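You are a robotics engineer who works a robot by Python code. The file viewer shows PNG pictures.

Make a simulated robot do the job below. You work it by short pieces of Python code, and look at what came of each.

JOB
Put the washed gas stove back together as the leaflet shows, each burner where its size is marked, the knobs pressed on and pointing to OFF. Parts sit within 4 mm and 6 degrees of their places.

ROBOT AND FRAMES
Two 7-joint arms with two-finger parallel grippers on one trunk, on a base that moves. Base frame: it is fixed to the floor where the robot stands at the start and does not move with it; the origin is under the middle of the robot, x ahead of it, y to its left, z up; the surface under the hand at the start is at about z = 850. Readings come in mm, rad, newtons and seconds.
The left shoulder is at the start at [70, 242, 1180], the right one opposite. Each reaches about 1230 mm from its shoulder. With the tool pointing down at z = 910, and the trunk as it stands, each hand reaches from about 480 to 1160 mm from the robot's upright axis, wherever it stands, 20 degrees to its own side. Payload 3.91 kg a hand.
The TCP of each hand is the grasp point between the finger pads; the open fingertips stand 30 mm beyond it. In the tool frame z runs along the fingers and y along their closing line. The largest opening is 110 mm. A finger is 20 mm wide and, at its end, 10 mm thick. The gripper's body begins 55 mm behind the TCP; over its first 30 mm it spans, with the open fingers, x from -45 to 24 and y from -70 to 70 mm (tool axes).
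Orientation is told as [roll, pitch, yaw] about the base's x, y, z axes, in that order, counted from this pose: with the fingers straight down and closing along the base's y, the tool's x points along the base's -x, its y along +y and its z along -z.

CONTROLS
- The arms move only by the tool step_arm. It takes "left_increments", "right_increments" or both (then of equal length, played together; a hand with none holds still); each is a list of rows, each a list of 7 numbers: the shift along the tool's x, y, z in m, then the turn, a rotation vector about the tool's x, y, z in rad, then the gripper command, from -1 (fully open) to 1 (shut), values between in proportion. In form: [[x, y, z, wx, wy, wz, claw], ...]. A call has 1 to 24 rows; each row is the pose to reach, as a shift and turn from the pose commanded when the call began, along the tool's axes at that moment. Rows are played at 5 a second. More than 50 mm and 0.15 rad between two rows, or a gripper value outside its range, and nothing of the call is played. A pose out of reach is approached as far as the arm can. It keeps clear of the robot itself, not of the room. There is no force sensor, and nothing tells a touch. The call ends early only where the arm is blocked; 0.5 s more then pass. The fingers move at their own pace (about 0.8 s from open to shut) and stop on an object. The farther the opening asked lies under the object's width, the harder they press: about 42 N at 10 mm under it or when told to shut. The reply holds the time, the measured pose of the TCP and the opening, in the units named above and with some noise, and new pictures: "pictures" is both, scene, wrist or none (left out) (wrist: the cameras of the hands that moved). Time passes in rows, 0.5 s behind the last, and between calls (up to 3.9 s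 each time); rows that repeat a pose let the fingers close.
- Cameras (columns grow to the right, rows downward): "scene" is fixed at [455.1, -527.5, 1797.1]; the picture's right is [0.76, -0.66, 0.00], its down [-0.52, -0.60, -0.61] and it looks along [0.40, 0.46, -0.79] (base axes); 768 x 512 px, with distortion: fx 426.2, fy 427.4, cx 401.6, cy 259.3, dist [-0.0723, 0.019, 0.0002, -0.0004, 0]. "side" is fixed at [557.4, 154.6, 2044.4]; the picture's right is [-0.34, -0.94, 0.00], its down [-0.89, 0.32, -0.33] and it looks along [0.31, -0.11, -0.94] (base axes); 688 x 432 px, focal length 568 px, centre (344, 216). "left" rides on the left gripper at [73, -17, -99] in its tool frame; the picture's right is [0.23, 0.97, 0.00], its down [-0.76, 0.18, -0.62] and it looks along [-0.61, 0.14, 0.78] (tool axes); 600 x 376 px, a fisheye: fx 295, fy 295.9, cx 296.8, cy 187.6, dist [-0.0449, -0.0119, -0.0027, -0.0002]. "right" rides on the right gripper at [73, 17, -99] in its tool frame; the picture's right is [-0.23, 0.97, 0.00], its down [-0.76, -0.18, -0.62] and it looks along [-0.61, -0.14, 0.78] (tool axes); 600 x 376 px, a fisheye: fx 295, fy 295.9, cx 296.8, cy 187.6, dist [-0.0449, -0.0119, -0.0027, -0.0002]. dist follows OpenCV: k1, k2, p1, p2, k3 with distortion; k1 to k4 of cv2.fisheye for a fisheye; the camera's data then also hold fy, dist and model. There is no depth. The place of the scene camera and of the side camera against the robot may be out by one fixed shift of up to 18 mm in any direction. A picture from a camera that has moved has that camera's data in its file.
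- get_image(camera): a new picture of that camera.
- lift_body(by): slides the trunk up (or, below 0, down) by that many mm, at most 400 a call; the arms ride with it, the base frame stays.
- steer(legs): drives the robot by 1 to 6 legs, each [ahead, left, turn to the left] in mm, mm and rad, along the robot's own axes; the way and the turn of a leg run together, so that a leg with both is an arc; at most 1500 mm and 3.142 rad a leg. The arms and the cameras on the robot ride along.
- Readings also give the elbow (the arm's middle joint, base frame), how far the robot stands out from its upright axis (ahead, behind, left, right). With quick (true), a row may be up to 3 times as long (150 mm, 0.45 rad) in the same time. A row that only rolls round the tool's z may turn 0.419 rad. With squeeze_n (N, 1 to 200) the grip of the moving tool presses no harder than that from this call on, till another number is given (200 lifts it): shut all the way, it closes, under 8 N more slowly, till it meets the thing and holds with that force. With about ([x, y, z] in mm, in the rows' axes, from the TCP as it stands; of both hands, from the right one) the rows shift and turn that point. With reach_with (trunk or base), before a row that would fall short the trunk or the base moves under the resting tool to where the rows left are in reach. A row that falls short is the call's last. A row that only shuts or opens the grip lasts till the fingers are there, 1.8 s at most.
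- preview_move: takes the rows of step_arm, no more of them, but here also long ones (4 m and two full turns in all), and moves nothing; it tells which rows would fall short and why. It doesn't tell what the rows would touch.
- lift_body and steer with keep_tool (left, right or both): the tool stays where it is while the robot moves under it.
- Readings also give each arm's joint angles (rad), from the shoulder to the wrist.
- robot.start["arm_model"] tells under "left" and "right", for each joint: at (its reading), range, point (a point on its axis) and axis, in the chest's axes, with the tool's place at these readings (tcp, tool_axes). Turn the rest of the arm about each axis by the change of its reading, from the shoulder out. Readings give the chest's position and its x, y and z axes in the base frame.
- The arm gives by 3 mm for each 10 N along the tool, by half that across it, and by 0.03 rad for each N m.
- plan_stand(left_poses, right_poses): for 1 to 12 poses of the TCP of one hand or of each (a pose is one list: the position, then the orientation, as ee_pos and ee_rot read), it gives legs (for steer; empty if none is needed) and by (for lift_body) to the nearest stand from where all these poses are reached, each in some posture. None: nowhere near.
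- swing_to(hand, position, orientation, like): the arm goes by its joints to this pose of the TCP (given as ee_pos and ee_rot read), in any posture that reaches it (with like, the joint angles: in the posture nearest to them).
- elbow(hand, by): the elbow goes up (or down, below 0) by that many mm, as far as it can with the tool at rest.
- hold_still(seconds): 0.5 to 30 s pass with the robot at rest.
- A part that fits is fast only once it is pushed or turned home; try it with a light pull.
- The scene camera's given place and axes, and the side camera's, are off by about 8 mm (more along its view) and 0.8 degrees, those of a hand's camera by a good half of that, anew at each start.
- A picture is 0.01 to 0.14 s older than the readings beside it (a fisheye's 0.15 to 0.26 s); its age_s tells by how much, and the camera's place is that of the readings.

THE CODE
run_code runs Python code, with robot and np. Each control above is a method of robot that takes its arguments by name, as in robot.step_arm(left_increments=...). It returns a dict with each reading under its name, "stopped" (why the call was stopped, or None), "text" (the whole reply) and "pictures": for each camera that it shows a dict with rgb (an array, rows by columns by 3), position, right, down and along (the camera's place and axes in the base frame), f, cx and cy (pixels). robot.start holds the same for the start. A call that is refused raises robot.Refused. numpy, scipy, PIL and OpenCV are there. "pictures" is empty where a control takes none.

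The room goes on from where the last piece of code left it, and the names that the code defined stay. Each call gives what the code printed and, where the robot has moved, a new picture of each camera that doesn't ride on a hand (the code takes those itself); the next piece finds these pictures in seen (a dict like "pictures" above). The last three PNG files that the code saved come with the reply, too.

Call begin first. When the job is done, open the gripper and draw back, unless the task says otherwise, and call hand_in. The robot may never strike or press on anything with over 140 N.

Request:
begin()

```text
The code runs in /workdir/runs/start0.
t: 0.0
left_ee_pos: [695.3, 255.6, 1231.5]
left_ee_rot: [0.001, 0.001, 0.002]
left_finger_gap: 109.9
left_joint angles: [1.623, 0.88, -1.141, 1.915, -1.375, 1.995, -2.056]
left_elbow: [438.2, 635.5, 1217.4]
right_ee_pos: [746.9, -278.4, 1133.7]
right_ee_rot: [-0.001, 0.0, -0.003]
right_finger_gap: 110.2
right_joint angles: [1.349, 0.846, -0.979, 1.859, -1.606, 2.012, -2.183]
right_elbow: [447.2, -626.7, 1118.1]
trunk travel left (down, up): [-625.0, 315.0]
robot x, y, heading: [1.3, -4.3, -0.001]
stands out: [813.0, 270.0, 732.0, 725.0]
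chest position: [12.4, -0.8, 1179.0]
chest axes: [[1.0, 0.0, -0.0097], [0.0, 1.0, 0.0], [0.0097, 0.0, 1.0]]
at 0 s; pictures: scene, side
```

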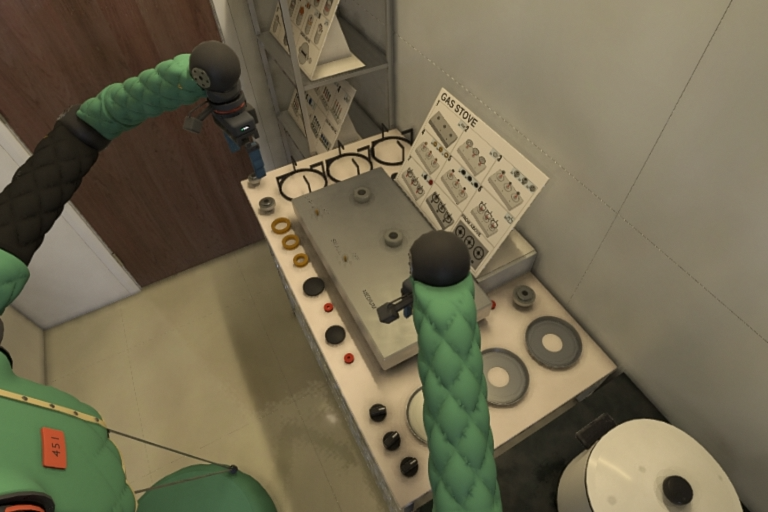

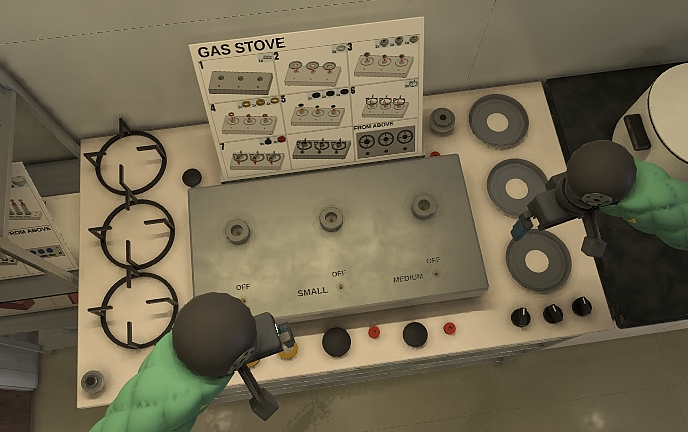

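```python
from PIL import Image
import cv2, os
print(robot.start.keys())
print(robot.start['arm_model'])
for k,v in robot.start['pictures'].items():
    print(k,{a:b for a,b in v.items() if a!='rgb'})
def save(p,name,scale=1,crop=None):
    im=p['rgb'] if isinstance(p,dict) else p
    if crop is not None:
        im=im[crop[1]:crop[3],crop[0]:crop[2]]
    if scale!=1: im=cv2.resize(im,None,fx=scale,fy=scale,interpolation=cv2.INTER_CUBIC)
    Image.fromarray(im).save(name+'.png')
r=robot.get_image(camera='left'); print(r['text']); L=r['pictures']['left']
r=robot.get_image(camera='right'); R=r['pictures']['right']
print({a:b for a,b in L.items() if a!='rgb'})
save(L,'L',2);save(R,'R',2)
save(robot.start['pictures']['side'],'side',5,(180,0,440,195))
```

```text
dict_keys(['stopped', 'text', 't', 'left_ee_pos', 'left_ee_rot', 'left_finger_gap', 'left_joint angles', 'left_elbow', 'right_ee_pos', 'right_ee_rot', 'right_finger_gap', 'right_joint angles', 'right_elbow', 'trunk travel left (down, up)', 'robot x, y, heading', 'stands out', 'chest position', 'chest axes', 'pictures', 'arm_model'])
{'left': {'at': [1.62368, 0.87965, -1.14092, 1.9155, -1.37497, 1.99526, -2.05635], 'range': [[-1.15192, 2.96706], [-0.40143, 2.56563], [-2.56563, 2.56563], [0.03491, 2.51327], [-2.86234, 2.86234], [-2.00713, 2.00713], [-3.00197, 3.00197]], 'point': [[58.6, 155.9, 1.3], [58.6, 242.5, 1.3], [161.8, 367.5, 7.8], [427.6, 637.7, 39.9], [525.1, 528.6, 114.0], [667.2, 255.1, 256.4], [668.2, 255.1, 201.4]], 'axis': [[0.0, -1.0, 0.0], [-0.0625, 0.0, 0.998], [-0.6362, -0.7705, -0.0398], [0.3773, -0.2657, -0.8872], [-0.4184, 0.8057, -0.4193], [0.8838, 0.4675, 0.0165], [-0.0184, -0.0004, 0.9998]], 'slides': [False, False, False, False, False, False, False], 'tcp': [670.7, 255.2, 66.4], 'tool_axes':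 [[-0.9998, -0.001, -0.0184], [-0.001, 1.0, 0.0004], [0.0184, 0.0004, -0.9998]]}, 'right': {'at': [1.35001, 0.84666, -0.97948, 1.85808, -1.60535, 2.01306, -2.18341], 'range': [[-1.15192, 2.96706], [-0.40143, 2.56563], [-2.56563, 2.56563], [0.03491, 2.51327], [-2.86234, 2.86234], [-2.00713, 2.00713], [-3.00197, 3.00197]], 'point': [[58.6, -155.9, 1.3], [58.6, -242.5, 1.3], [163.7, -364.0, -21.2], [435.8, -627.1, -58.4], [548.2, -529.8, 10.9], [721.9, -278.7, 159.3], [722.9, -278.8, 104.3]], 'axis': [[0.0, -1.0, 0.0], [-0.2096, 0.0, -0.9778], [0.6478, -0.749, -0.1388], [-0.2343, -0.3693, 0.8993], [0.5115, 0.7398, 0.4371], [-0.8181, 0.5749, -0.0155], [0.0185, -0.0007, -0.9998]], 'slides': [False, False, False, False, False, False, False], 'tcp': [725.4, -278.8, -30.7], 'tool_axes': [[-0.9998, -0.0001, -0.0185], [-0.0001, 1.0, -0.0007], [0.0185, -0.0007, -0.9998]]}}
scene {'position': array([ 455.1, -527.5, 1797.1]), 'right': array([ 0.7555, -0.6552,  0.    ]), 'down': array([-0.5206, -0.6003, -0.6072]), 'along': array([ 0.3978,  0.4587, -0.7946]), 'f': 426.2, 'cx': 401.6, 'cy': 259.3, 'fy': 427.4, 'dist': array([-0.0723,  0.019 ,  0.0002, -0.0004,  0.    ]), 'model': 'radial', 'age_s': 0.047}
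right {'position': array([ 673.4, -261.8, 1233.3]), 'right': array([ 0.2261,  0.9741, -0.0018]), 'down': array([ 0.7616, -0.1756,  0.6239]), 'along': array([ 0.6073, -0.1424, -0.7816]), 'f': 295.0, 'cx': 296.8, 'cy': 187.6, 'fy': 295.9, 'dist': array([-0.0449, -0.0119, -0.0027, -0.0002]), 'model': 'fisheye', 'age_s': 0.224}
left {'position': array([ 620.9,  238.8, 1330.7]), 'right': array([-0.2273,  0.9738,  0.0011]), 'down': array([0.7623, 0.1772, 0.6225]), 'along': array([ 0.606 ,  0.1423, -0.7827]), 'f': 295.0, 'cx': 296.8, 'cy': 187.6, 'fy': 295.9, 'dist': array([-0.0449, -0.0119, -0.0027, -0.0002]), 'model': 'fisheye', 'age_s': 0.218}
side {'position': array([ 557.4,  154.6, 2044.4]), 'right': array([-0.3439, -0.939 ,  0.    ]), 'down': array([-0.885 ,  0.3241, -0.3341]), 'along': array([ 0.3137, -0.1149, -0.9425]), 'f': 568.1, 'cx': 344.0, 'cy': 216.0, 'age_s': 0.048}
taken
{'position': array([ 620.9,  238.8, 1330.7]), 'right': array([-0.2273,  0.9738,  0.0011]), 'down': array([0.7623, 0.1772, 0.6225]), 'along': array([ 0.606 ,  0.1423, -0.7827]), 'f': 295.0, 'cx': 296.8, 'cy': 187.6, 'fy': 295.9, 'dist': array([-0.0449, -0.0119, -0.0027, -0.0002]), 'model': 'fisheye', 'age_s': 0.218}
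at 0 s; pictures: L.png, R.png, side.png
```

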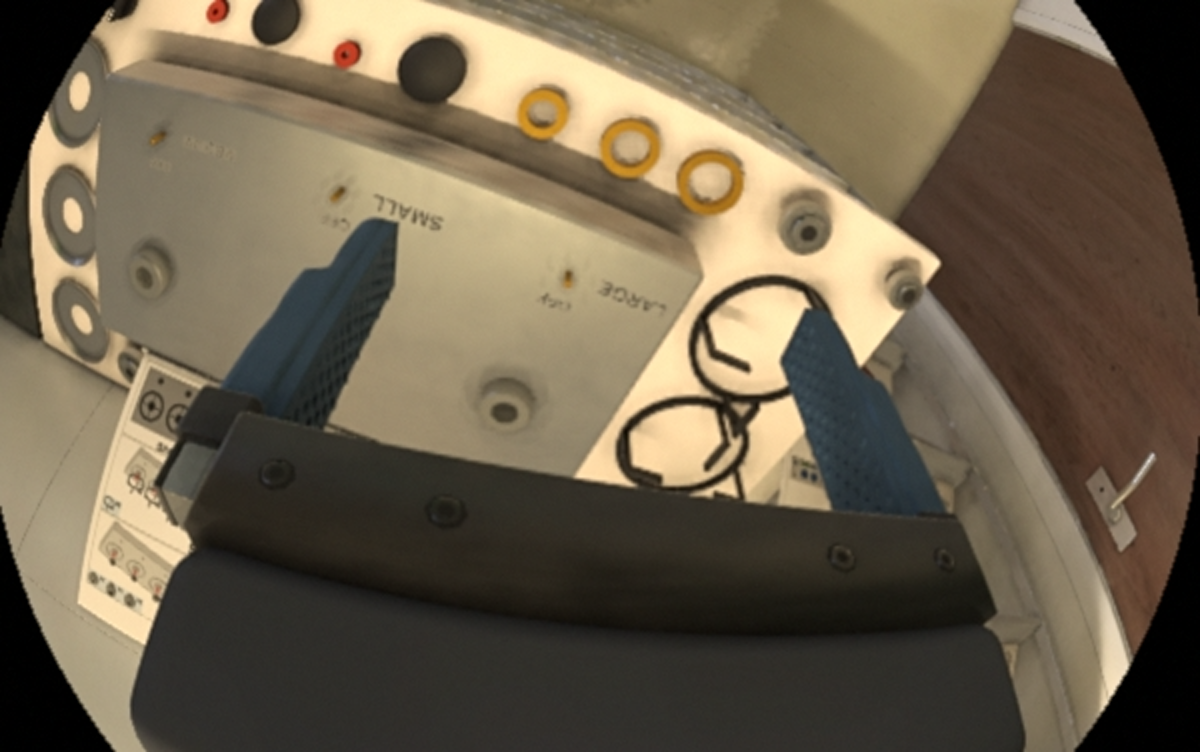

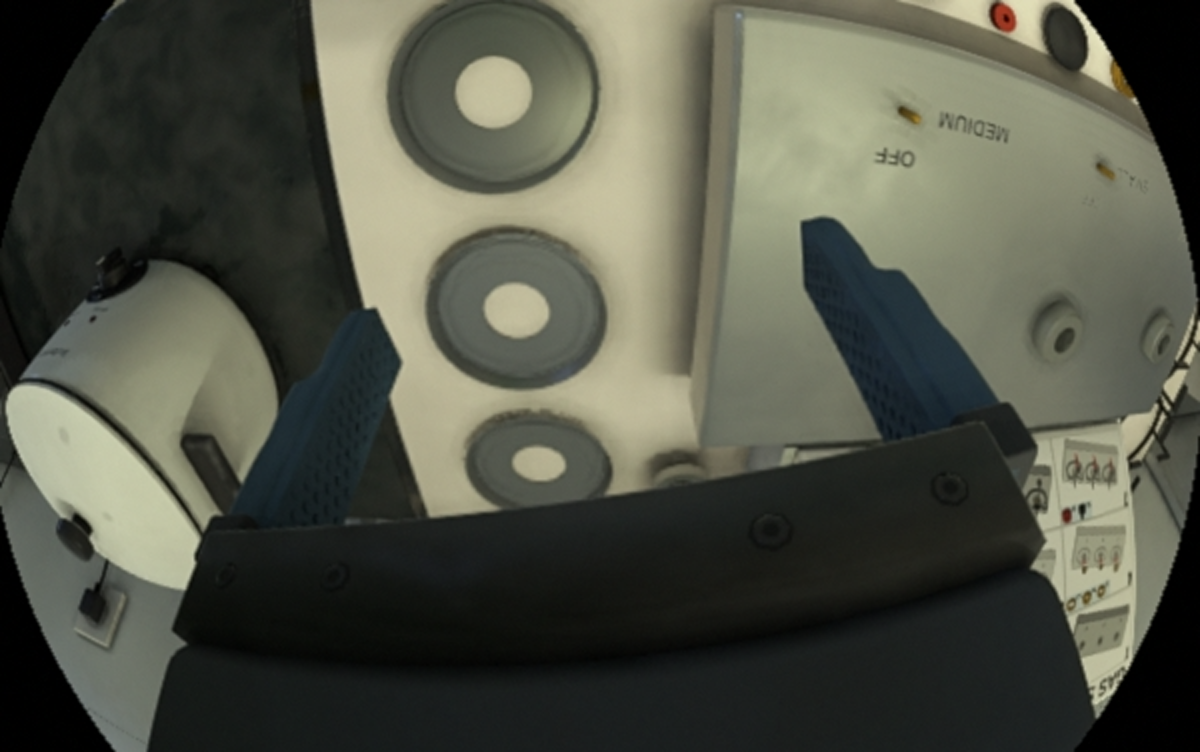

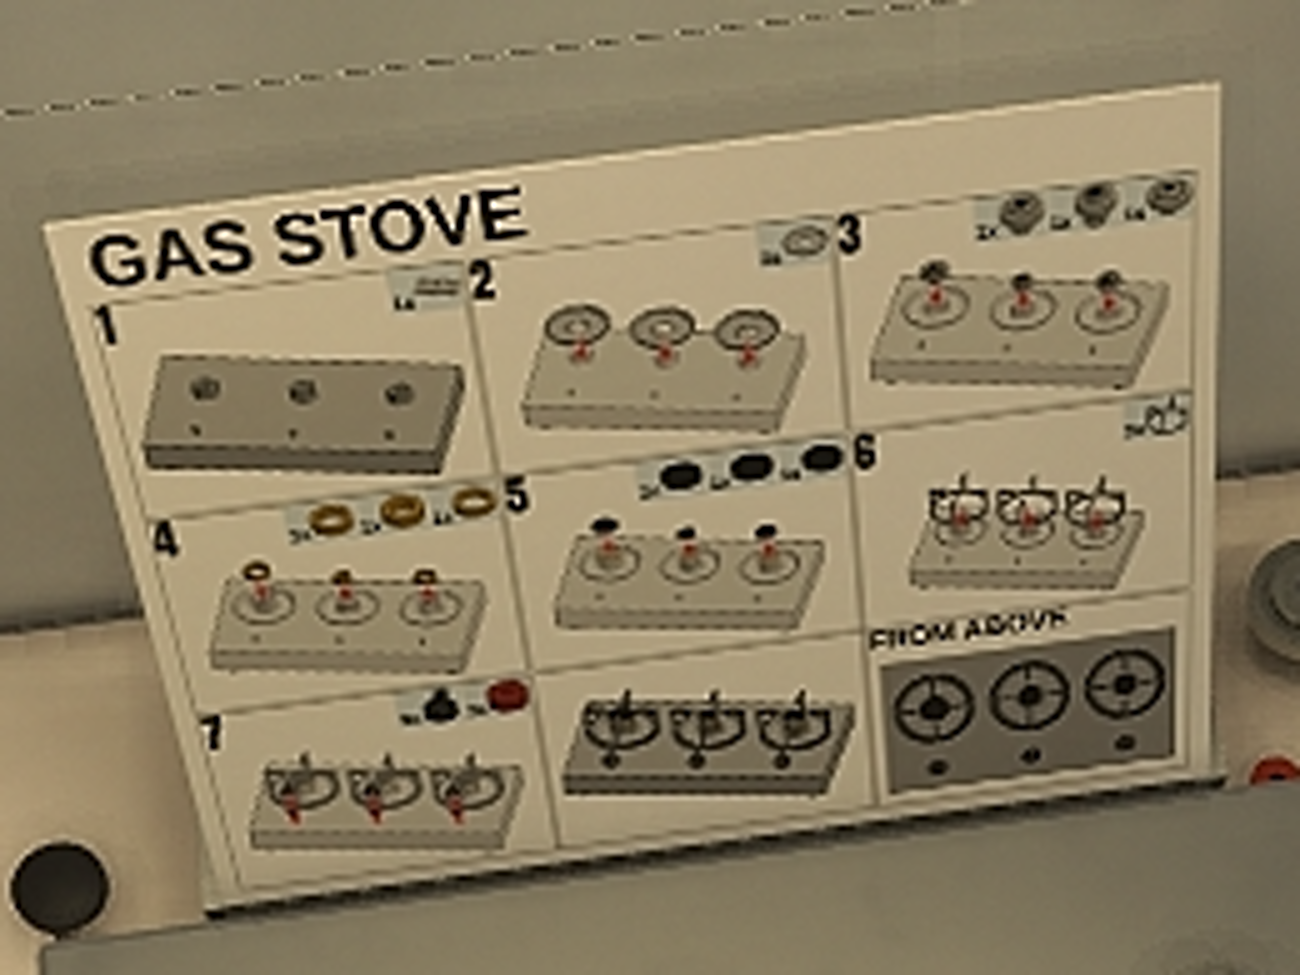

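```python
from scipy.spatial.transform import Rotation as Rot
np.set_printoptions(precision=2,suppress=True,linewidth=160)
R0=np.diag([-1.,1,-1])
def Rof(rpy): return Rot.from_euler('xyz',rpy).as_matrix()@R0
def rpyof(R): return Rot.from_matrix(R@R0.T).as_euler('xyz')
def Kof(p): return np.array([[p['f'],0,p['cx']],[0,p.get('fy',p['f']),p['cy']],[0,0,1.]])
def Cof(p):
    M=np.array([p['right'],p['down'],p['along']],float).T
    u,s,vt=np.linalg.svd(M); return u@vt
def norm_xy(p,uv):
    uv=np.array(uv,float).reshape(-1,1,2)
    m=p.get('model')
    if m=='fisheye':
        x=(uv[:,0,0]-p['cx'])/p['f']; y=(uv[:,0,1]-p['cy'])/p['fy']
        rd=np.hypot(x,y); th=rd.copy(); k=p['dist']
        for i in range(20):
            f=th*(1+k[0]*th**2+k[1]*th**4+k[2]*th**6+k[3]*th**8)-rd
            df=1+3*k[0]*th**2+5*k[1]*th**4+7*k[2]*th**6+9*k[3]*th**8
            th=th-f/df
        s=np.sin(th)/np.maximum(rd,1e-9)
        return np.stack([x*s,y*s,np.cos(th)],1)
    if m=='radial':
        xy=cv2.undistortPoints(uv,Kof(p),np.array(p['dist'],float)).reshape(-1,2)
    else:
        xy=np.stack([(uv[:,0,0]-p['cx'])/p['f'],(uv[:,0,1]-p['cy'])/p['f']],1)
    d=np.c_[xy,np.ones(len(xy))]; return d/np.linalg.norm(d,axis=1)[:,None]
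def ray(p,uv): return norm_xy(p,uv)@Cof(p).T
def onz(p,uv,z):
    d=ray(p,uv); o=np.array(p['position'],float)
    out=o+d*((z-o[2])/d[:,2])[:,None]
    return out[0] if np.ndim(uv)==1 else out
def projc(p,Xc):
    m=p.get('model')
    if m=='fisheye':
        r=np.hypot(Xc[:,0],Xc[:,1]); th=np.arctan2(r,Xc[:,2]); k=p['dist']
        rd=th*(1+k[0]*th**2+k[1]*th**4+k[2]*th**6+k[3]*th**8)
        s=rd/np.maximum(r,1e-9)
        return np.stack([p['cx']+p['f']*Xc[:,0]*s,p['cy']+p['fy']*Xc[:,1]*s],1)
    x=Xc[:,0]/Xc[:,2]; y=Xc[:,1]/Xc[:,2]
    if m=='radial':
        k1,k2,p1,p2,k3=p['dist']; r2=x*x+y*y; c=1+k1*r2+k2*r2**2+k3*r2**3
        x,y=x*c+2*p1*x*y+p2*(r2+2*x*x), y*c+p1*(r2+2*y*y)+2*p2*x*y
    return np.stack([p['cx']+p['f']*x,p['cy']+p.get('fy',p['f'])*y],1)
def proj(p,X):
    X2=np.atleast_2d(np.array(X,float))
    o=projc(p,(X2-np.array(p['position'],float))@Cof(p))
    return o[0] if np.ndim(X)==1 else o
def tri(obs):
    A=np.zeros((3,3));b=np.zeros(3)
    for p,uv in obs:
        d=ray(p,uv)[0]; M=np.eye(3)-np.outer(d,d); A+=M; b+=M@np.array(p['position'],float)
    X=np.linalg.solve(A,b)
    return X,[np.round(proj(p,X)-uv,1) for p,uv in obs]
S0=robot.start['pictures']['side']; C0=robot.start['pictures']['scene']
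for n,a,b in [('tray far',(498,122),(553,343)),('tray mid',(516,188),(498,377)),('postL',(237,230),(361,192)),('postS',(331,217),(393,236)),('knob',(583,305),(409,465)),('red',(449,328),(349,358)),('leaf TL',(189,45),(443,88)),('leaf TR',(424,17),(549,178)),('stove FR',(488,290),(383,361))]:
    print(n,*tri([(S0,a),(C0,b)]))
save(C0,'scene',3,(220,70,640,512))
save(S0,'side',2.4,(60,80,630,420))
```

```text
tray far [1052.93 -419.06  837.6 ] [array([-0. ,  1.5]), array([ 1.2, -0.7])]
tray mid [ 884.35 -386.11  834.77] [array([0.1, 1.7]), array([ 1.4, -0.8])]
postL [968.98 238.04 929.14] [array([0.3, 3.2]), array([ 1.9, -1.2])]
postS [929.2   46.59 930.69] [array([0.3, 2.9]), array([ 1.9, -1.2])]
knob [ 592.2  -394.99  852.78] [array([0.2, 0.8]), array([ 0.7, -0.4])]
red [ 646.24 -114.77  832.79] [array([0.2, 1. ]), array([ 0.8, -0.4])]
leaf TL [1245.39  202.04 1172.7 ] [array([0.2, 4.6]), array([ 2.3, -2. ])]
leaf TR [1148.95 -216.9  1186.92] [array([-0.3,  3.1]), array([ 2.1, -1.5])]
stove FR [ 683.88 -202.68  909.17] [array([0.1, 0.8]), array([ 0.6, -0.4])]
at 0 s; pictures: scene.png, side.png
```

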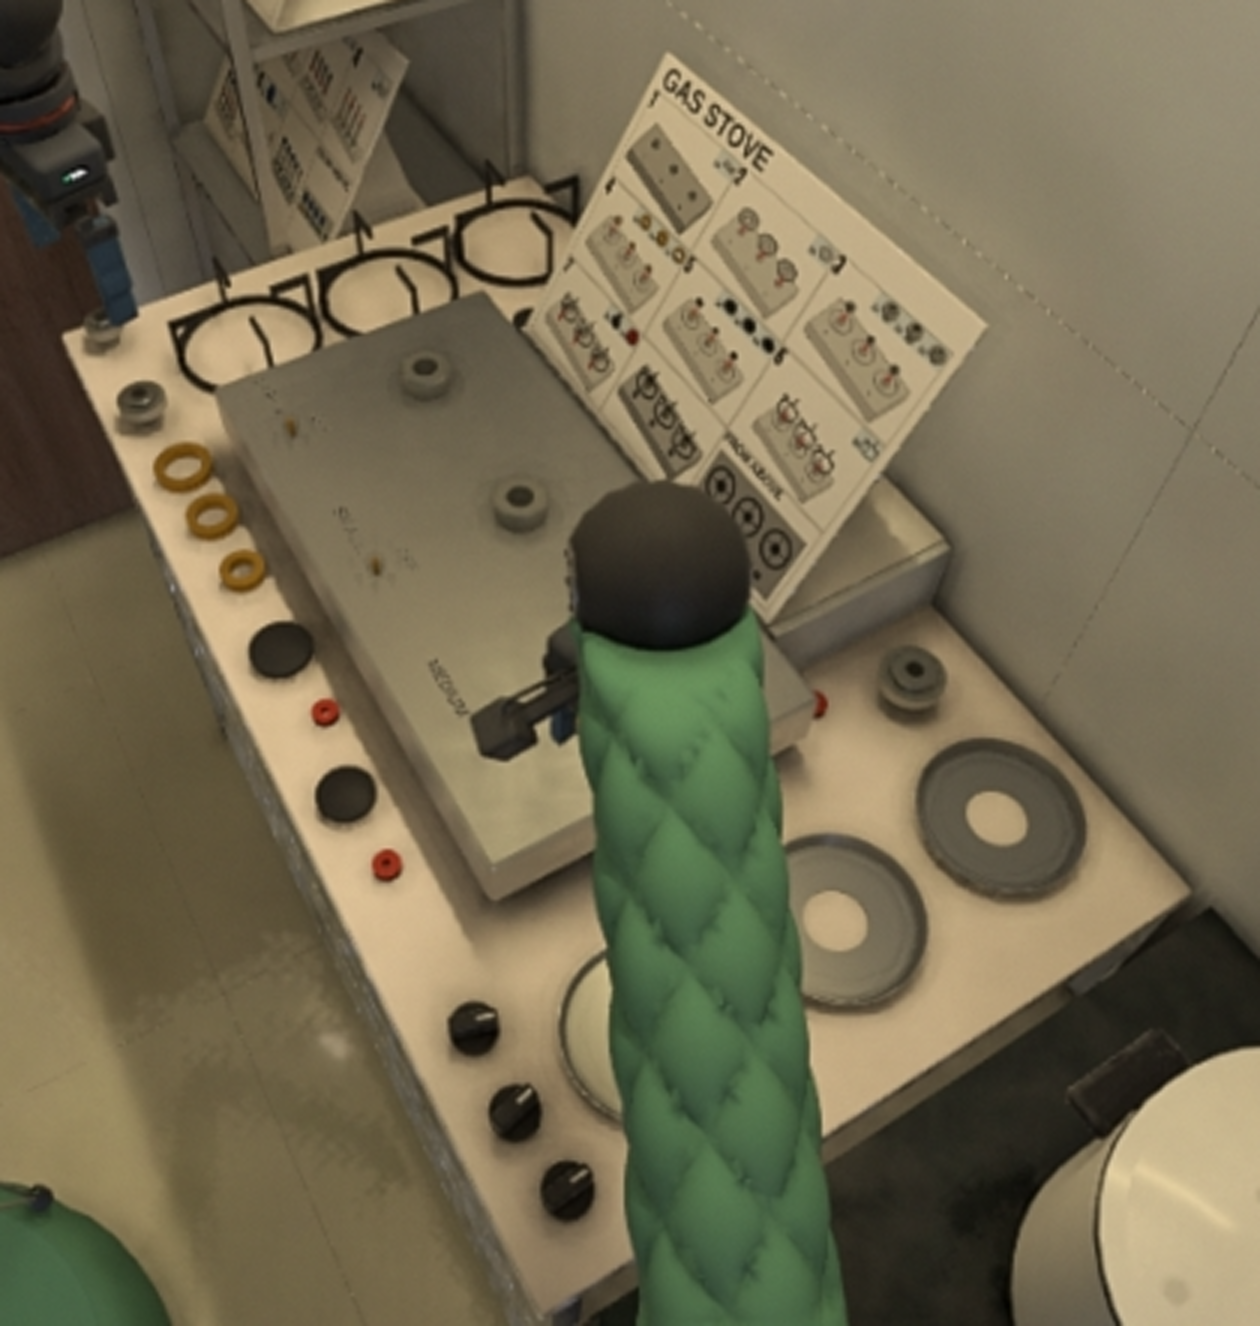

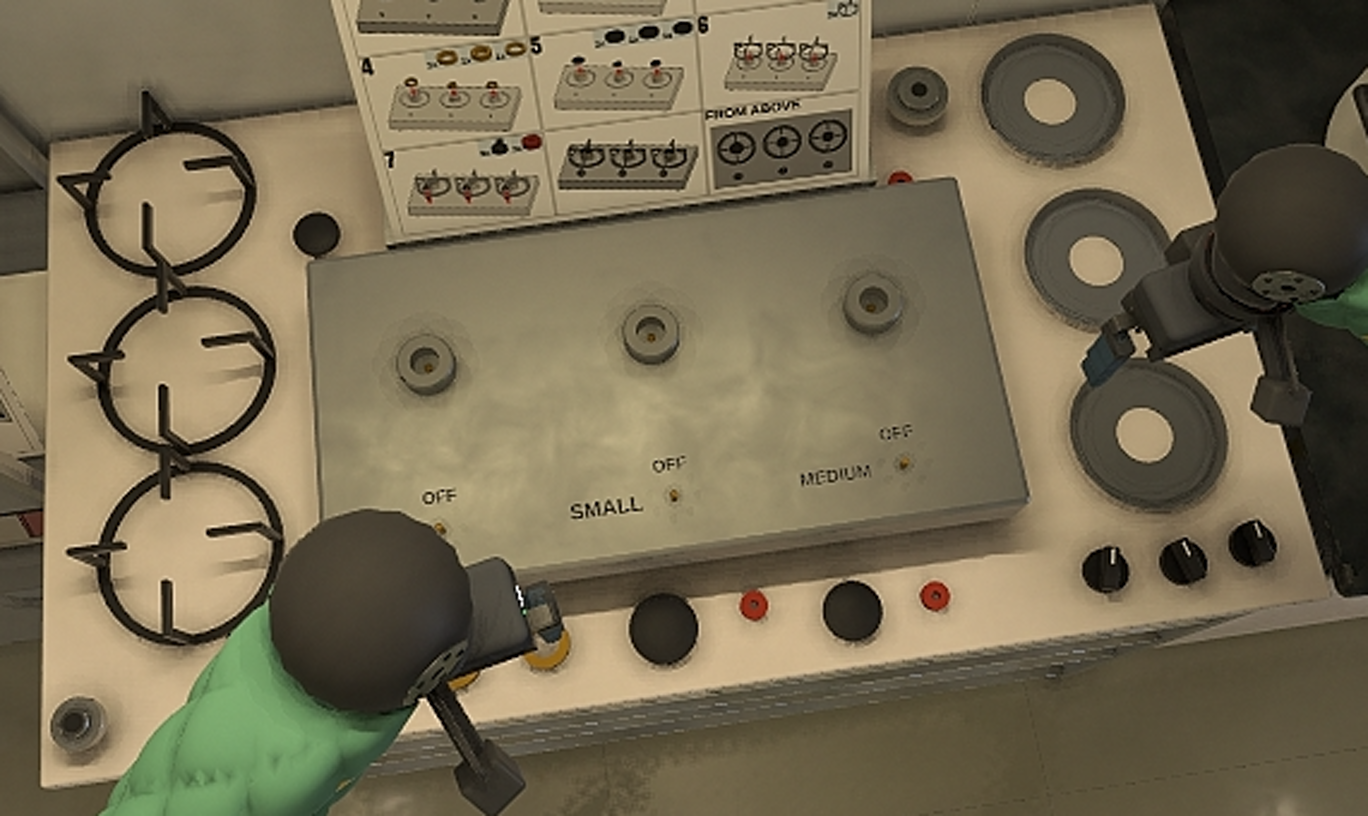

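```python
st={'last':robot.start}
cmd={h:{'p':np.array(robot.start[h+'_ee_pos'],float),'R':Rof(robot.start[h+'_ee_rot']),'g':-1.0} for h in('left','right')}
def gofgap(gap): return float(np.clip(1-2*gap/110.,-1,1))
def meas(h,r=None):
    r=r or st['last']; return np.array(r[h+'_ee_pos'],float),Rof(r[h+'_ee_rot'])
def resync(h):
    cmd[h]['p'],cmd[h]['R']=meas(h)
def plan(h,wps,step=40,astep=0.13):
    # wps: list of dicts p,R,g,step,hold
    p,R,g=cmd[h]['p'],cmd[h]['R'],cmd[h]['g']; out=[]
    for w in wps:
        p1=np.array(w.get('p',p),float) if w.get('p') is not None else p
        R1=w.get('R') if w.get('R') is not None else R
        g1=w.get('g') if w.get('g') is not None else g
        rv=Rot.from_matrix(R.T@R1).as_rotvec()
        s=w.get('step',step); a=w.get('astep',astep)
        n=int(max(1,np.ceil(np.linalg.norm(p1-p)/s),np.ceil(np.linalg.norm(rv)/a)))
        for i in range(1,n+1):
            t=i/n; out.append((p+(p1-p)*t,R@Rot.from_rotvec(rv*t).as_matrix(),g1))
        for i in range(w.get('hold',0)): out.append((p1,R1,g1))
        p,R,g=p1,R1,g1
    return out
def rows_of(h,seq):
    p0,Rr=cmd[h]['p'],cmd[h]['R']
    return [[*map(float,Rr.T@(p-p0)/1000),*map(float,Rot.from_matrix(Rr.T@R).as_rotvec()),float(g)] for p,R,g in seq]
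def status(h):
    r=st['last'];p,R=meas(h)
    e=Rot.from_matrix(R@cmd[h]['R'].T).as_rotvec()
    print(f"{h} t={r['t']} pos={p} err={p-cmd[h]['p']} rot={np.round(np.degrees(r[h+'_ee_rot']),1)} rerr_deg={np.degrees(e)} gap={r[h+'_finger_gap']} elbow={r[h+'_elbow']} q={r[h+'_joint angles']}")
def play(seqs,verbose=True,**kw):
    n=max(len(s) for s in seqs.values())
    seqs={h:s+[s[-1]]*(n-len(s)) for h,s in seqs.items()}
    for i in range(0,n,24):
        args={h+'_increments':rows_of(h,s[i:i+24]) for h,s in seqs.items()}
        r=robot.step_arm(**args,**kw); st['last']=r
        for h,s in seqs.items():
            p,R,g=s[i:i+24][-1]; cmd[h].update(p=p,R=R,g=g)
        bad=r['stopped'] or any(np.linalg.norm(meas(h)[0]-cmd[h]['p'])>15 for h in seqs)
        if bad:
            print('PROBLEM',r['stopped']); print(r['text'])
            for h in seqs: status(h); resync(h)
            raise RuntimeError('move stopped')
    if verbose:
        for h in seqs: status(h)
    return r
def go(h,p=None,R=None,g=None,step=40,astep=0.13,hold=0,verbose=True,**kw):
    return play({h:plan(h,[dict(p=p,R=R,g=g,hold=hold)],step,astep)},verbose=verbose,**kw)
def path(h,wps,step=40,astep=0.13,verbose=True,**kw):
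    return play({h:plan(h,wps,step,astep)},verbose=verbose,**kw)
def preview(h,wps):
    seq=[(np.array(w['p'],float),w['R'],-1) for w in wps]
    r=robot.preview_move(**{h+'_increments':rows_of(h,seq)}); print(r['text']); return r
def Ry(yaw,pitch=0,roll=0):
    return Rof(np.radians([roll,pitch,yaw]))
shots=[]
def shot(h):
    r=robot.get_image(camera=h); p=r['pictures'][h]; p['cam']=h; p['id']=len(shots)
    if h in cmd:
        p['tcp']=meas(h); p['cmd']=(cmd[h]['p'].copy(),cmd[h]['R'].copy())
    shots.append(p); return p
def rect(p,target,fov=70,size=(1100,800),up=(0,0,1)):
    # virtual pinhole view toward a 3D target
    o=np.array(p['position'],float); z=np.array(target,float)-o; z/=np.linalg.norm(z)
    x=np.cross(z,np.array(up,float)); x/=np.linalg.norm(x); y=np.cross(z,x)
    W,H=size; f=W/2/np.tan(np.radians(fov/2))
    u,v=np.meshgrid(np.arange(W)-W/2,np.arange(H)-H/2)
    D=u.reshape(-1,1)*x+v.reshape(-1,1)*y+f*z
    uv=projc(p,D@Cof(p)).astype(np.float32)
    return cv2.remap(p['rgb'],uv[:,0].reshape(H,W),uv[:,1].reshape(H,W),cv2.INTER_CUBIC)
print(tri([(C0,(678,490)),(R,(37,270))]))
print(tri([(C0,(597,430)),(R,(108,237)),(S0,(637,132))]))
preview('left',[dict(p=[930,120,1170],R=Ry(-12,-35))])
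```

```text
(array([ 849.89, -730.8 , 1084.58]), [array([ 2.2, -4.4]), array([-2.1, -4.2])])
(array([ 873.67, -599.28,  999.3 ]), [array([ 1.1, -2.6]), array([-4.4, -4.3]), array([-2.3, -1. ])])
every row is in reach
at 0 s; pictures: scene, side
```

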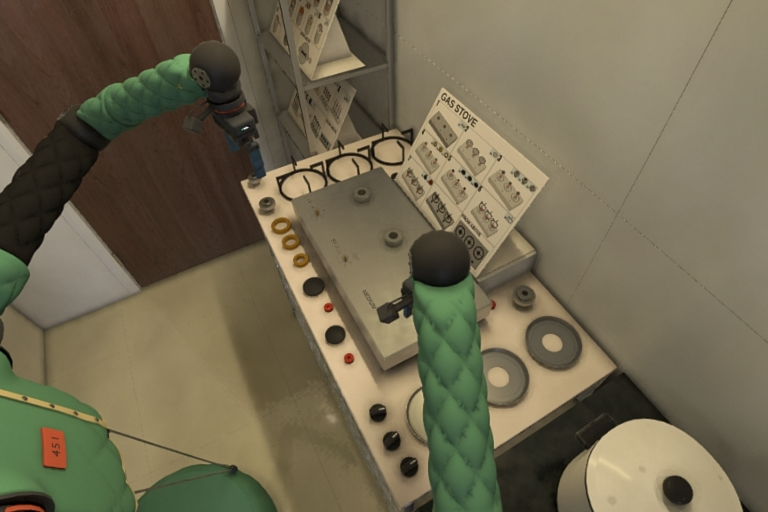

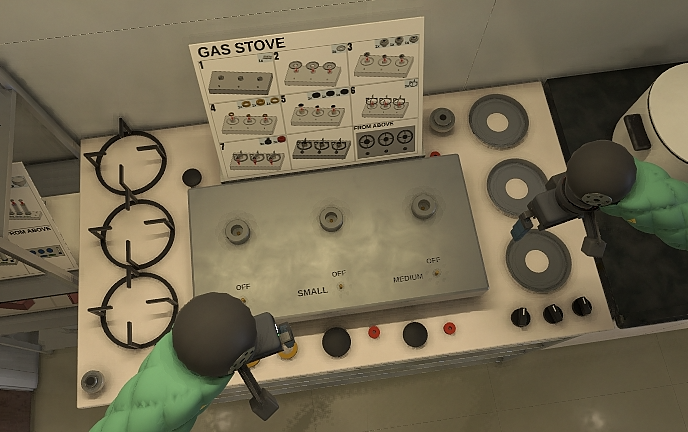

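```python
go('left',[930,100,1190],Ry(-12,-40),hold=2)
p=shot('left'); save(p['rgb'][::-1,::-1].copy(),'L',2)
save(rect(p,[1130,30,1040],90,(1300,900)),'rect')
```

```text
left t=3.3 pos=[ 927.9   99.9 1192. ] err=[-2.1 -0.1  2. ] rot=[  0.2 -39.9 -12.3] rerr_deg=[ 0.15  0.09 -0.15] gap=109.9 elbow=[527.7, 528.8, 1216.5] q=[1.628, 0.625, -1.337, 1.674, -2.021, 1.354, -2.302]
at 3 s; pictures: scene, side, L.png, rect.png
```

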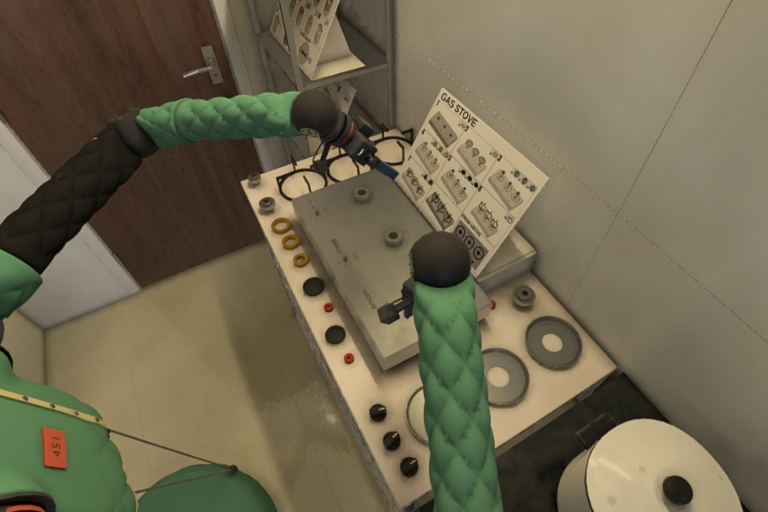

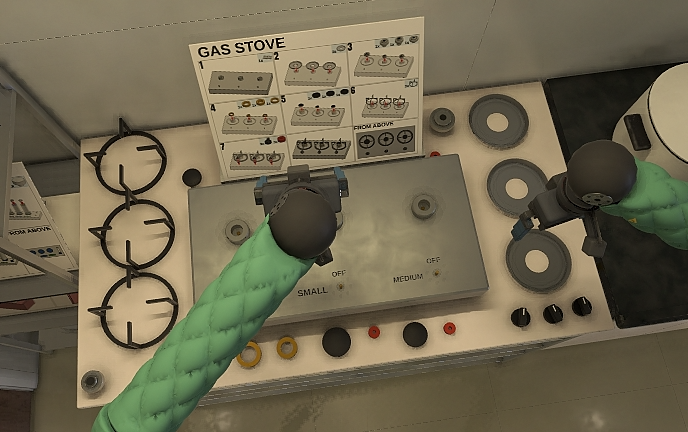

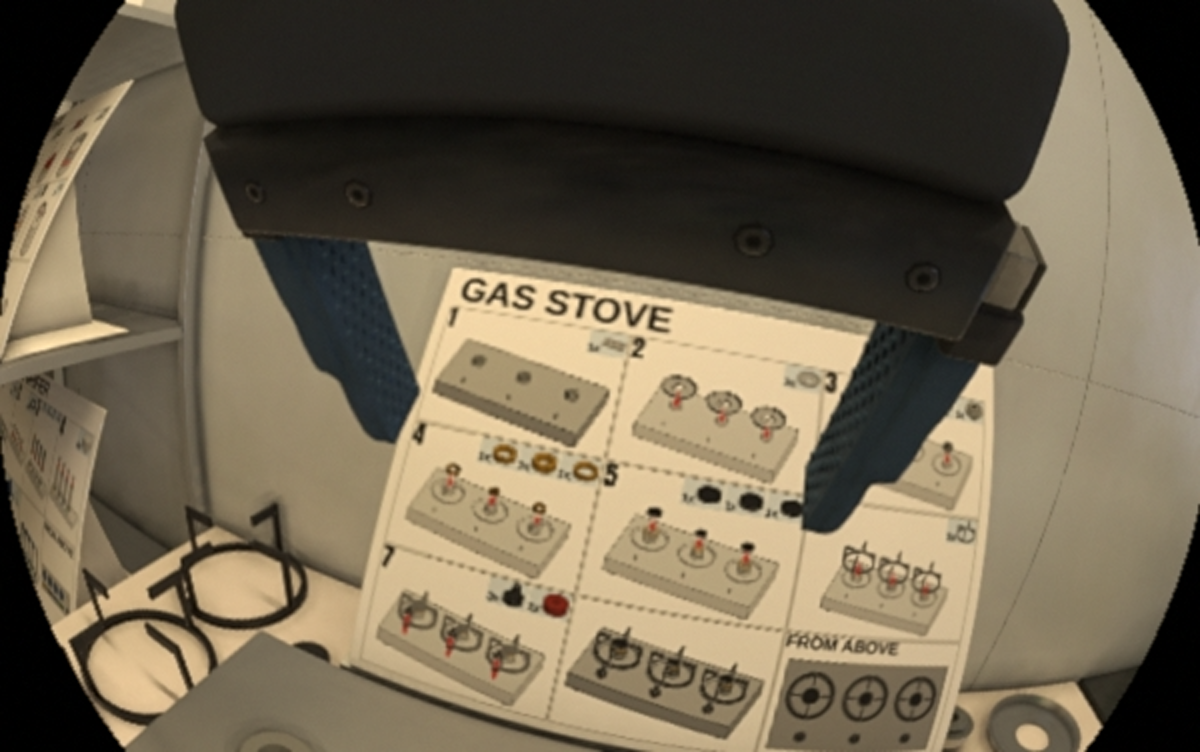

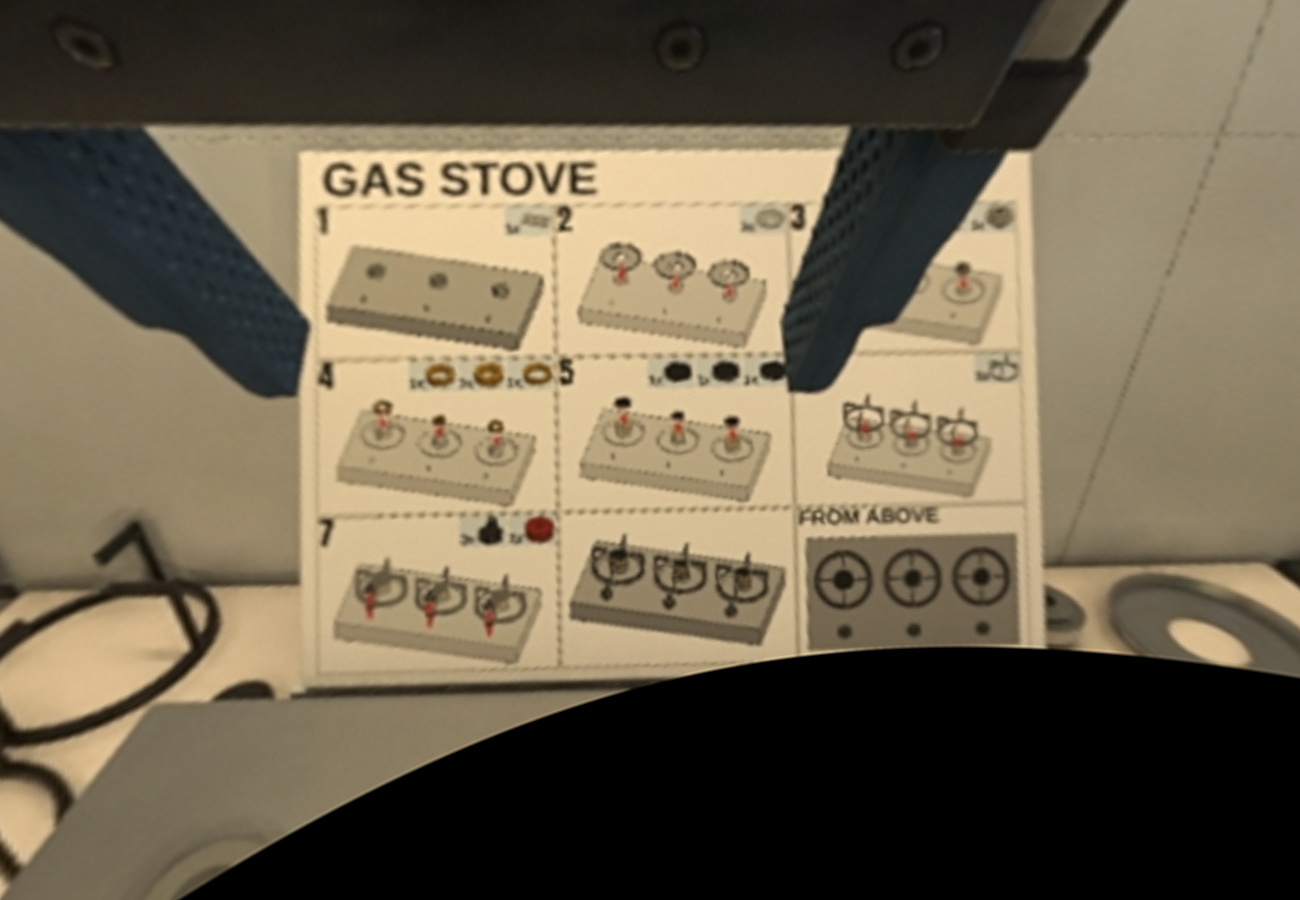

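```python
def un2(u,v): return (599-(u-0.5)/2,375-(v-0.5)/2)
print(tri([(p,un2(453,268)),(S0,(189,45)),(C0,(443,88))]))
print(tri([(p,un2(355,665)),(S0,(222,181)),(C0,(395,180))]))
print(tri([(p,un2(555,605)),(S0,(281,139)),(C0,(430.5,182.5))]))
print(tri([(p,un2(866,697)),(S0,(386,141)),(C0,(469,242))]))
```

```text
(array([1234.28,  198.98, 1187.3 ]), [array([-2.2, -4.7]), array([1.4, 4. ]), array([ 0.6, -5.1])])
(array([1095.64,  233.15,  918.13]), [array([ 0.9, -8.4]), array([1.6, 0.3]), array([ 1.9, -4.6])])
(array([1103.88,   92.61,  999.77]), [array([-3.9, -9.2]), array([-0.4,  1.4]), array([ 1.4, -5. ])])
(array([1046.55, -114.49,  969.26]), [array([-3.9, -8.8]), array([-1.9, -1.3]), array([ 1.8, -3.6])])
at 3 s; pictures: none, as the robot has not moved
```

```python
camoff={'left':np.array([73.,-17,-99]),'right':np.array([73.,17,-99])}
def tcp_for_cam(h,c,R): return np.array(c,float)-R@camoff[h]
n=np.array([-0.864,0.19,0.467]); Rv=Ry(-12,-38)
ims=[]
for i,t in enumerate([[1098,150,965],[1072,20,965],[1046,-114,969]]):
    t=np.array(t,float); c=t+n*205+np.array([0,0,10]); pp=tcp_for_cam('left',c,Rv); print(pp, 'tip clearance',(pp+Rv[:,2]*30-t)@n)
    go('left',pp,Rv,hold=2)
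    p=shot('left'); save(rect(p,t,55,(1100,800)),f'rect{i}')
```

```text
[1040.3   180.95 1037.67] tip clearance 62.287654073139166
left t=5.8 pos=[1038.6  179.3 1039.5] err=[-1.7  -1.65  1.83] rot=[ -0.2 -38.  -12.1] rerr_deg=[-0.17  0.05 -0.23] gap=109.9 elbow=[532.0, 523.5, 1143.2] q=[1.48, 0.618, -1.386, 1.403, -2.04, 1.122, -2.517]
[1014.3    50.95 1037.67] tip clearance 62.287654073139166
left t=7.3 pos=[1013.3   50.4 1039.2] err=[-1.   -0.55  1.53] rot=[ -0.3 -38.  -12. ] rerr_deg=[-0.27  0.01 -0.19] gap=109.9 elbow=[567.4, 459.6, 1147.7] q=[1.496, 0.48, -1.415, 1.436, -2.121, 1.185, -2.337]
[ 988.3   -83.05 1041.67] tip clearance 62.287654073139166
left t=8.7 pos=[ 987.8  -84.8 1042.9] err=[-0.5  -1.75  1.23] rot=[ -0.3 -38.  -12. ] rerr_deg=[-0.27  0.01 -0.19] gap=109.9 elbow=[595.6, 367.3, 1159.2] q=[1.517, 0.3, -1.445, 1.396, -2.171, 1.243, -2.199]
at 9 s; pictures: scene, side, rect0.png, rect1.png, rect2.png
```

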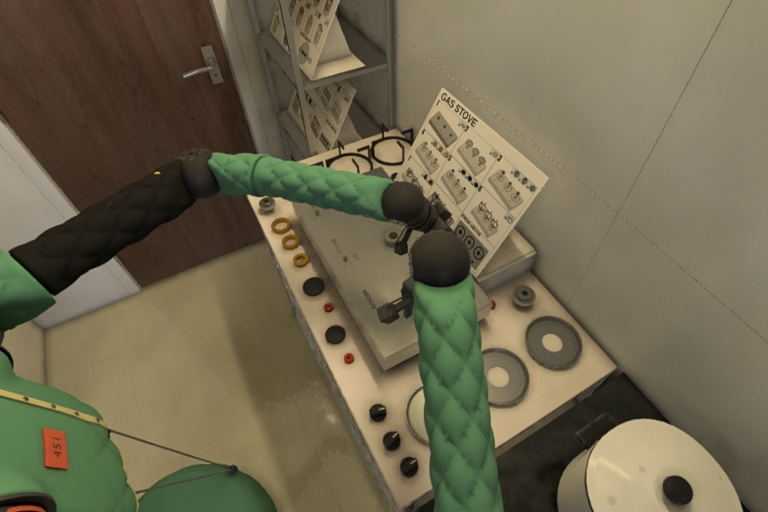

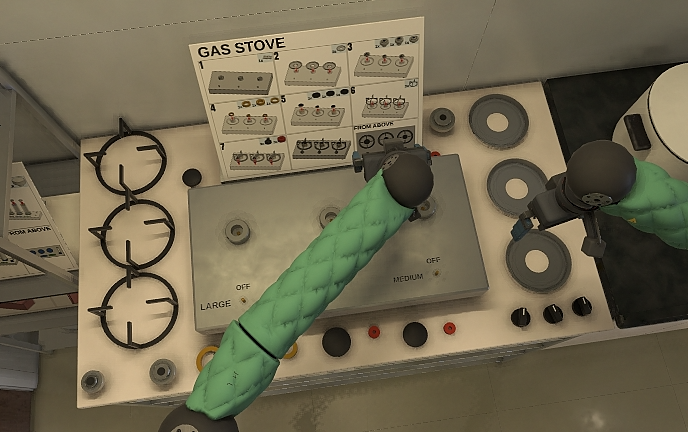

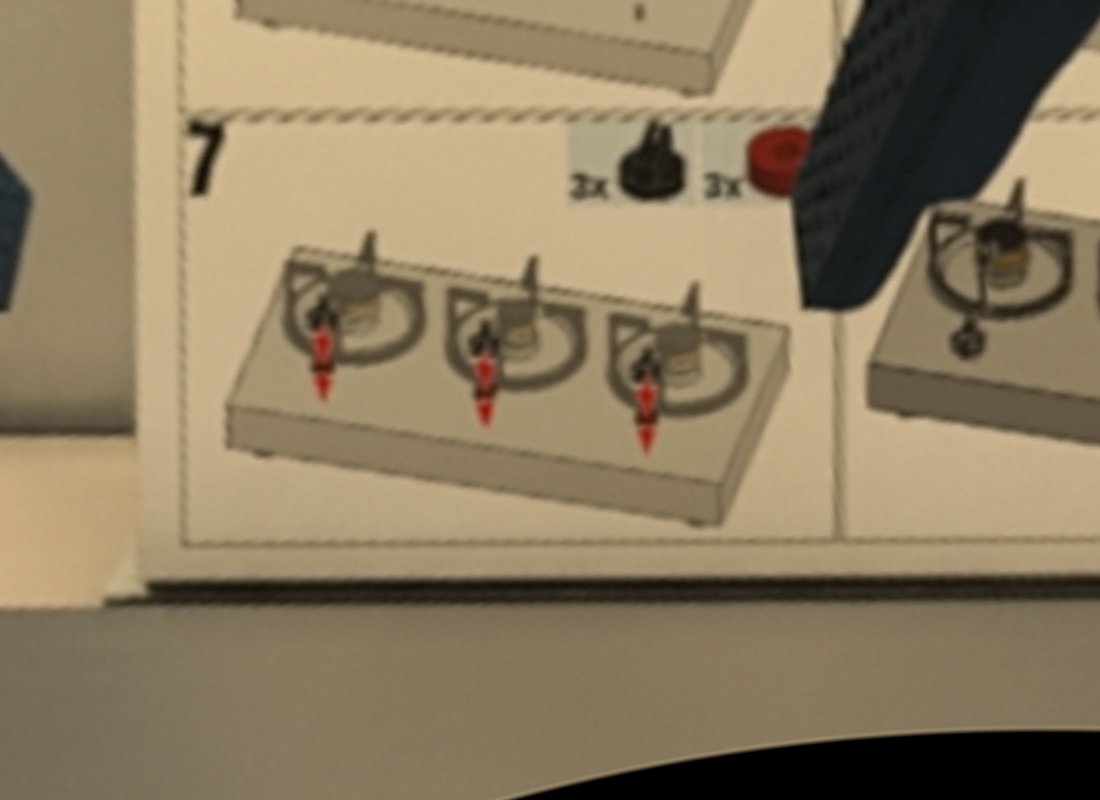

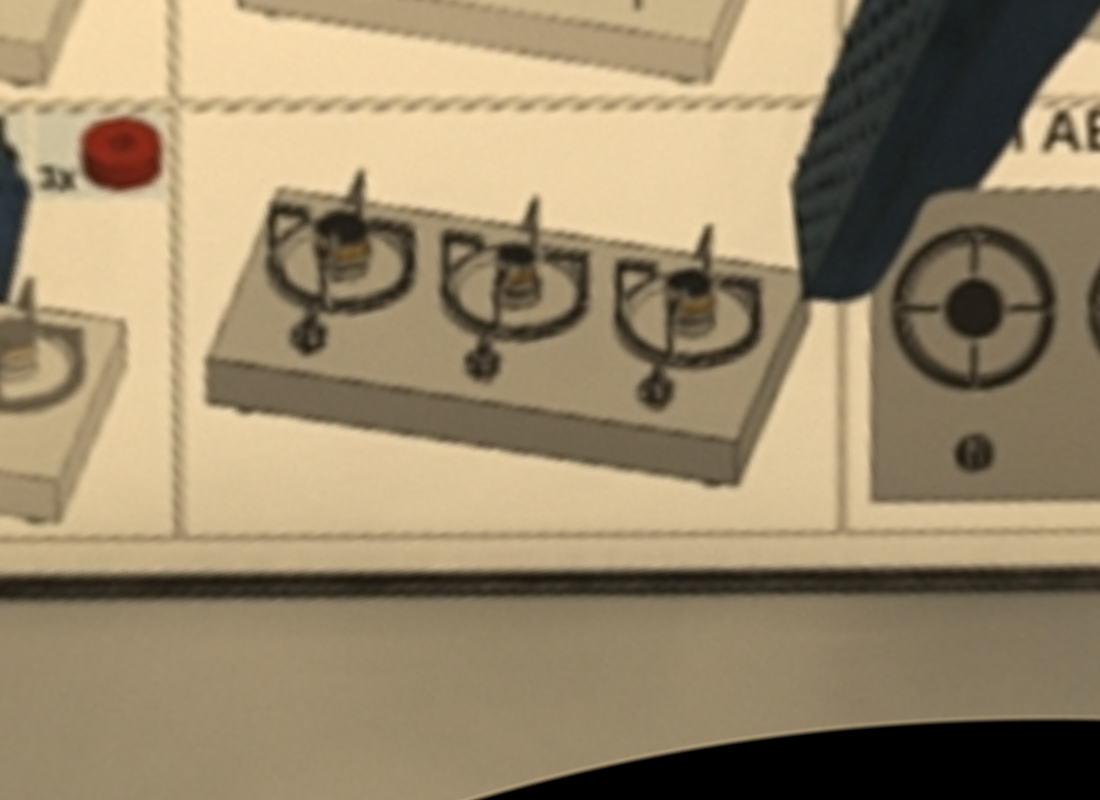

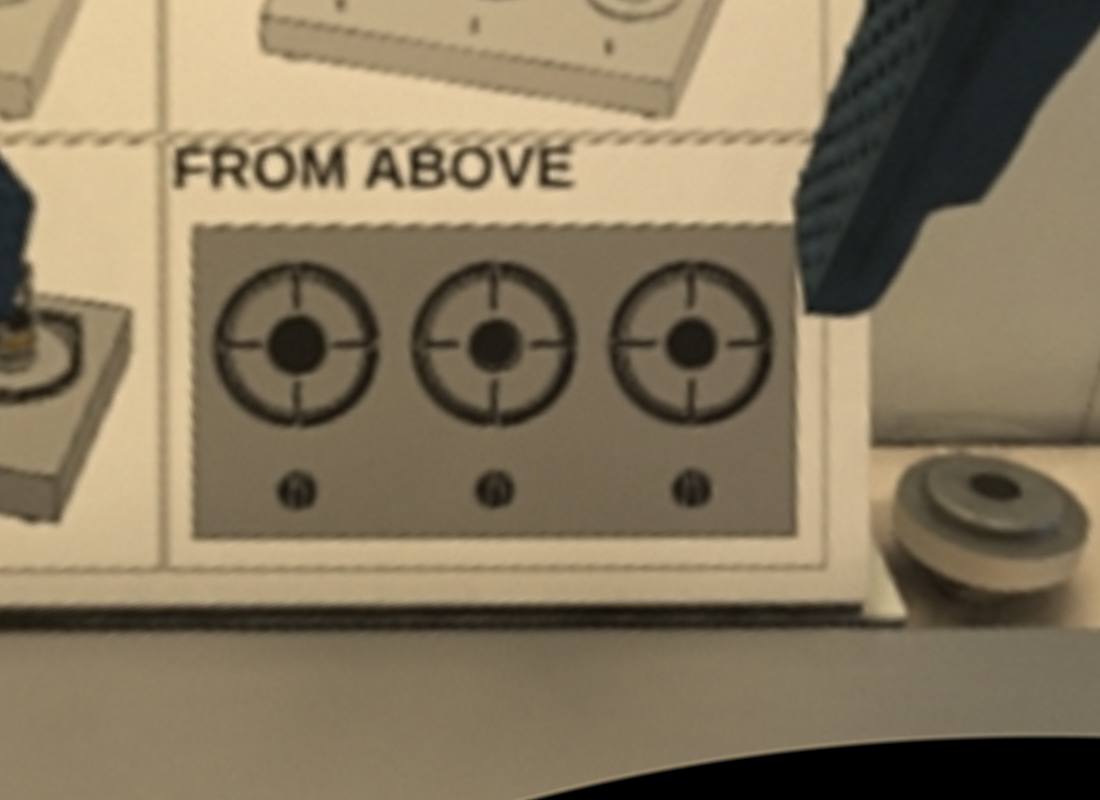

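```python
upv=np.array([138,-34,269.]); upv/=np.linalg.norm(upv)
for i,t in enumerate([np.array([1046,-114,969])+upv*150,np.array([1072,20,965])+upv*150,np.array([1098,150,965])+upv*110]):
    c=t+n*225+np.array([0,0,10]); pp=tcp_for_cam('left',c,Rv)
    go('left',pp,Rv,hold=2)
    p=shot('left'); save(rect(p,t,62,(1100,1000)),f'rect{i}')
```

```text
left t=10.6 pos=[1037.4  -96.8 1184.9] err=[-1.66 -0.78  1.27] rot=[ -0.2 -38.  -12. ] rerr_deg=[-0.19 -0.01 -0.17] gap=109.9 elbow=[604.1, 312.8, 1232.2] q=[1.66, 0.199, -1.377, 1.166, -2.035, 1.304, -2.368]
left t=12.2 pos=[1064.    37.2 1181.4] err=[-1.06 -0.78  1.77] rot=[ -0.2 -37.9 -12.1] rerr_deg=[-0.16  0.11 -0.23] gap=109.9 elbow=[586.3, 405.4, 1224.6] q=[1.646, 0.37, -1.365, 1.211, -1.983, 1.264, -2.492]
left t=13.7 pos=[1070.9  170.8 1146.7] err=[-2.02 -1.65  2.44] rot=[ -0.2 -37.9 -12.1] rerr_deg=[-0.16  0.11 -0.23] gap=109.9 elbow=[551.0, 490.0, 1196.2] q=[1.597, 0.541, -1.347, 1.265, -1.95, 1.211, -2.613]
at 14 s; pictures: scene, side, rect0.png, rect1.png, rect2.png
```

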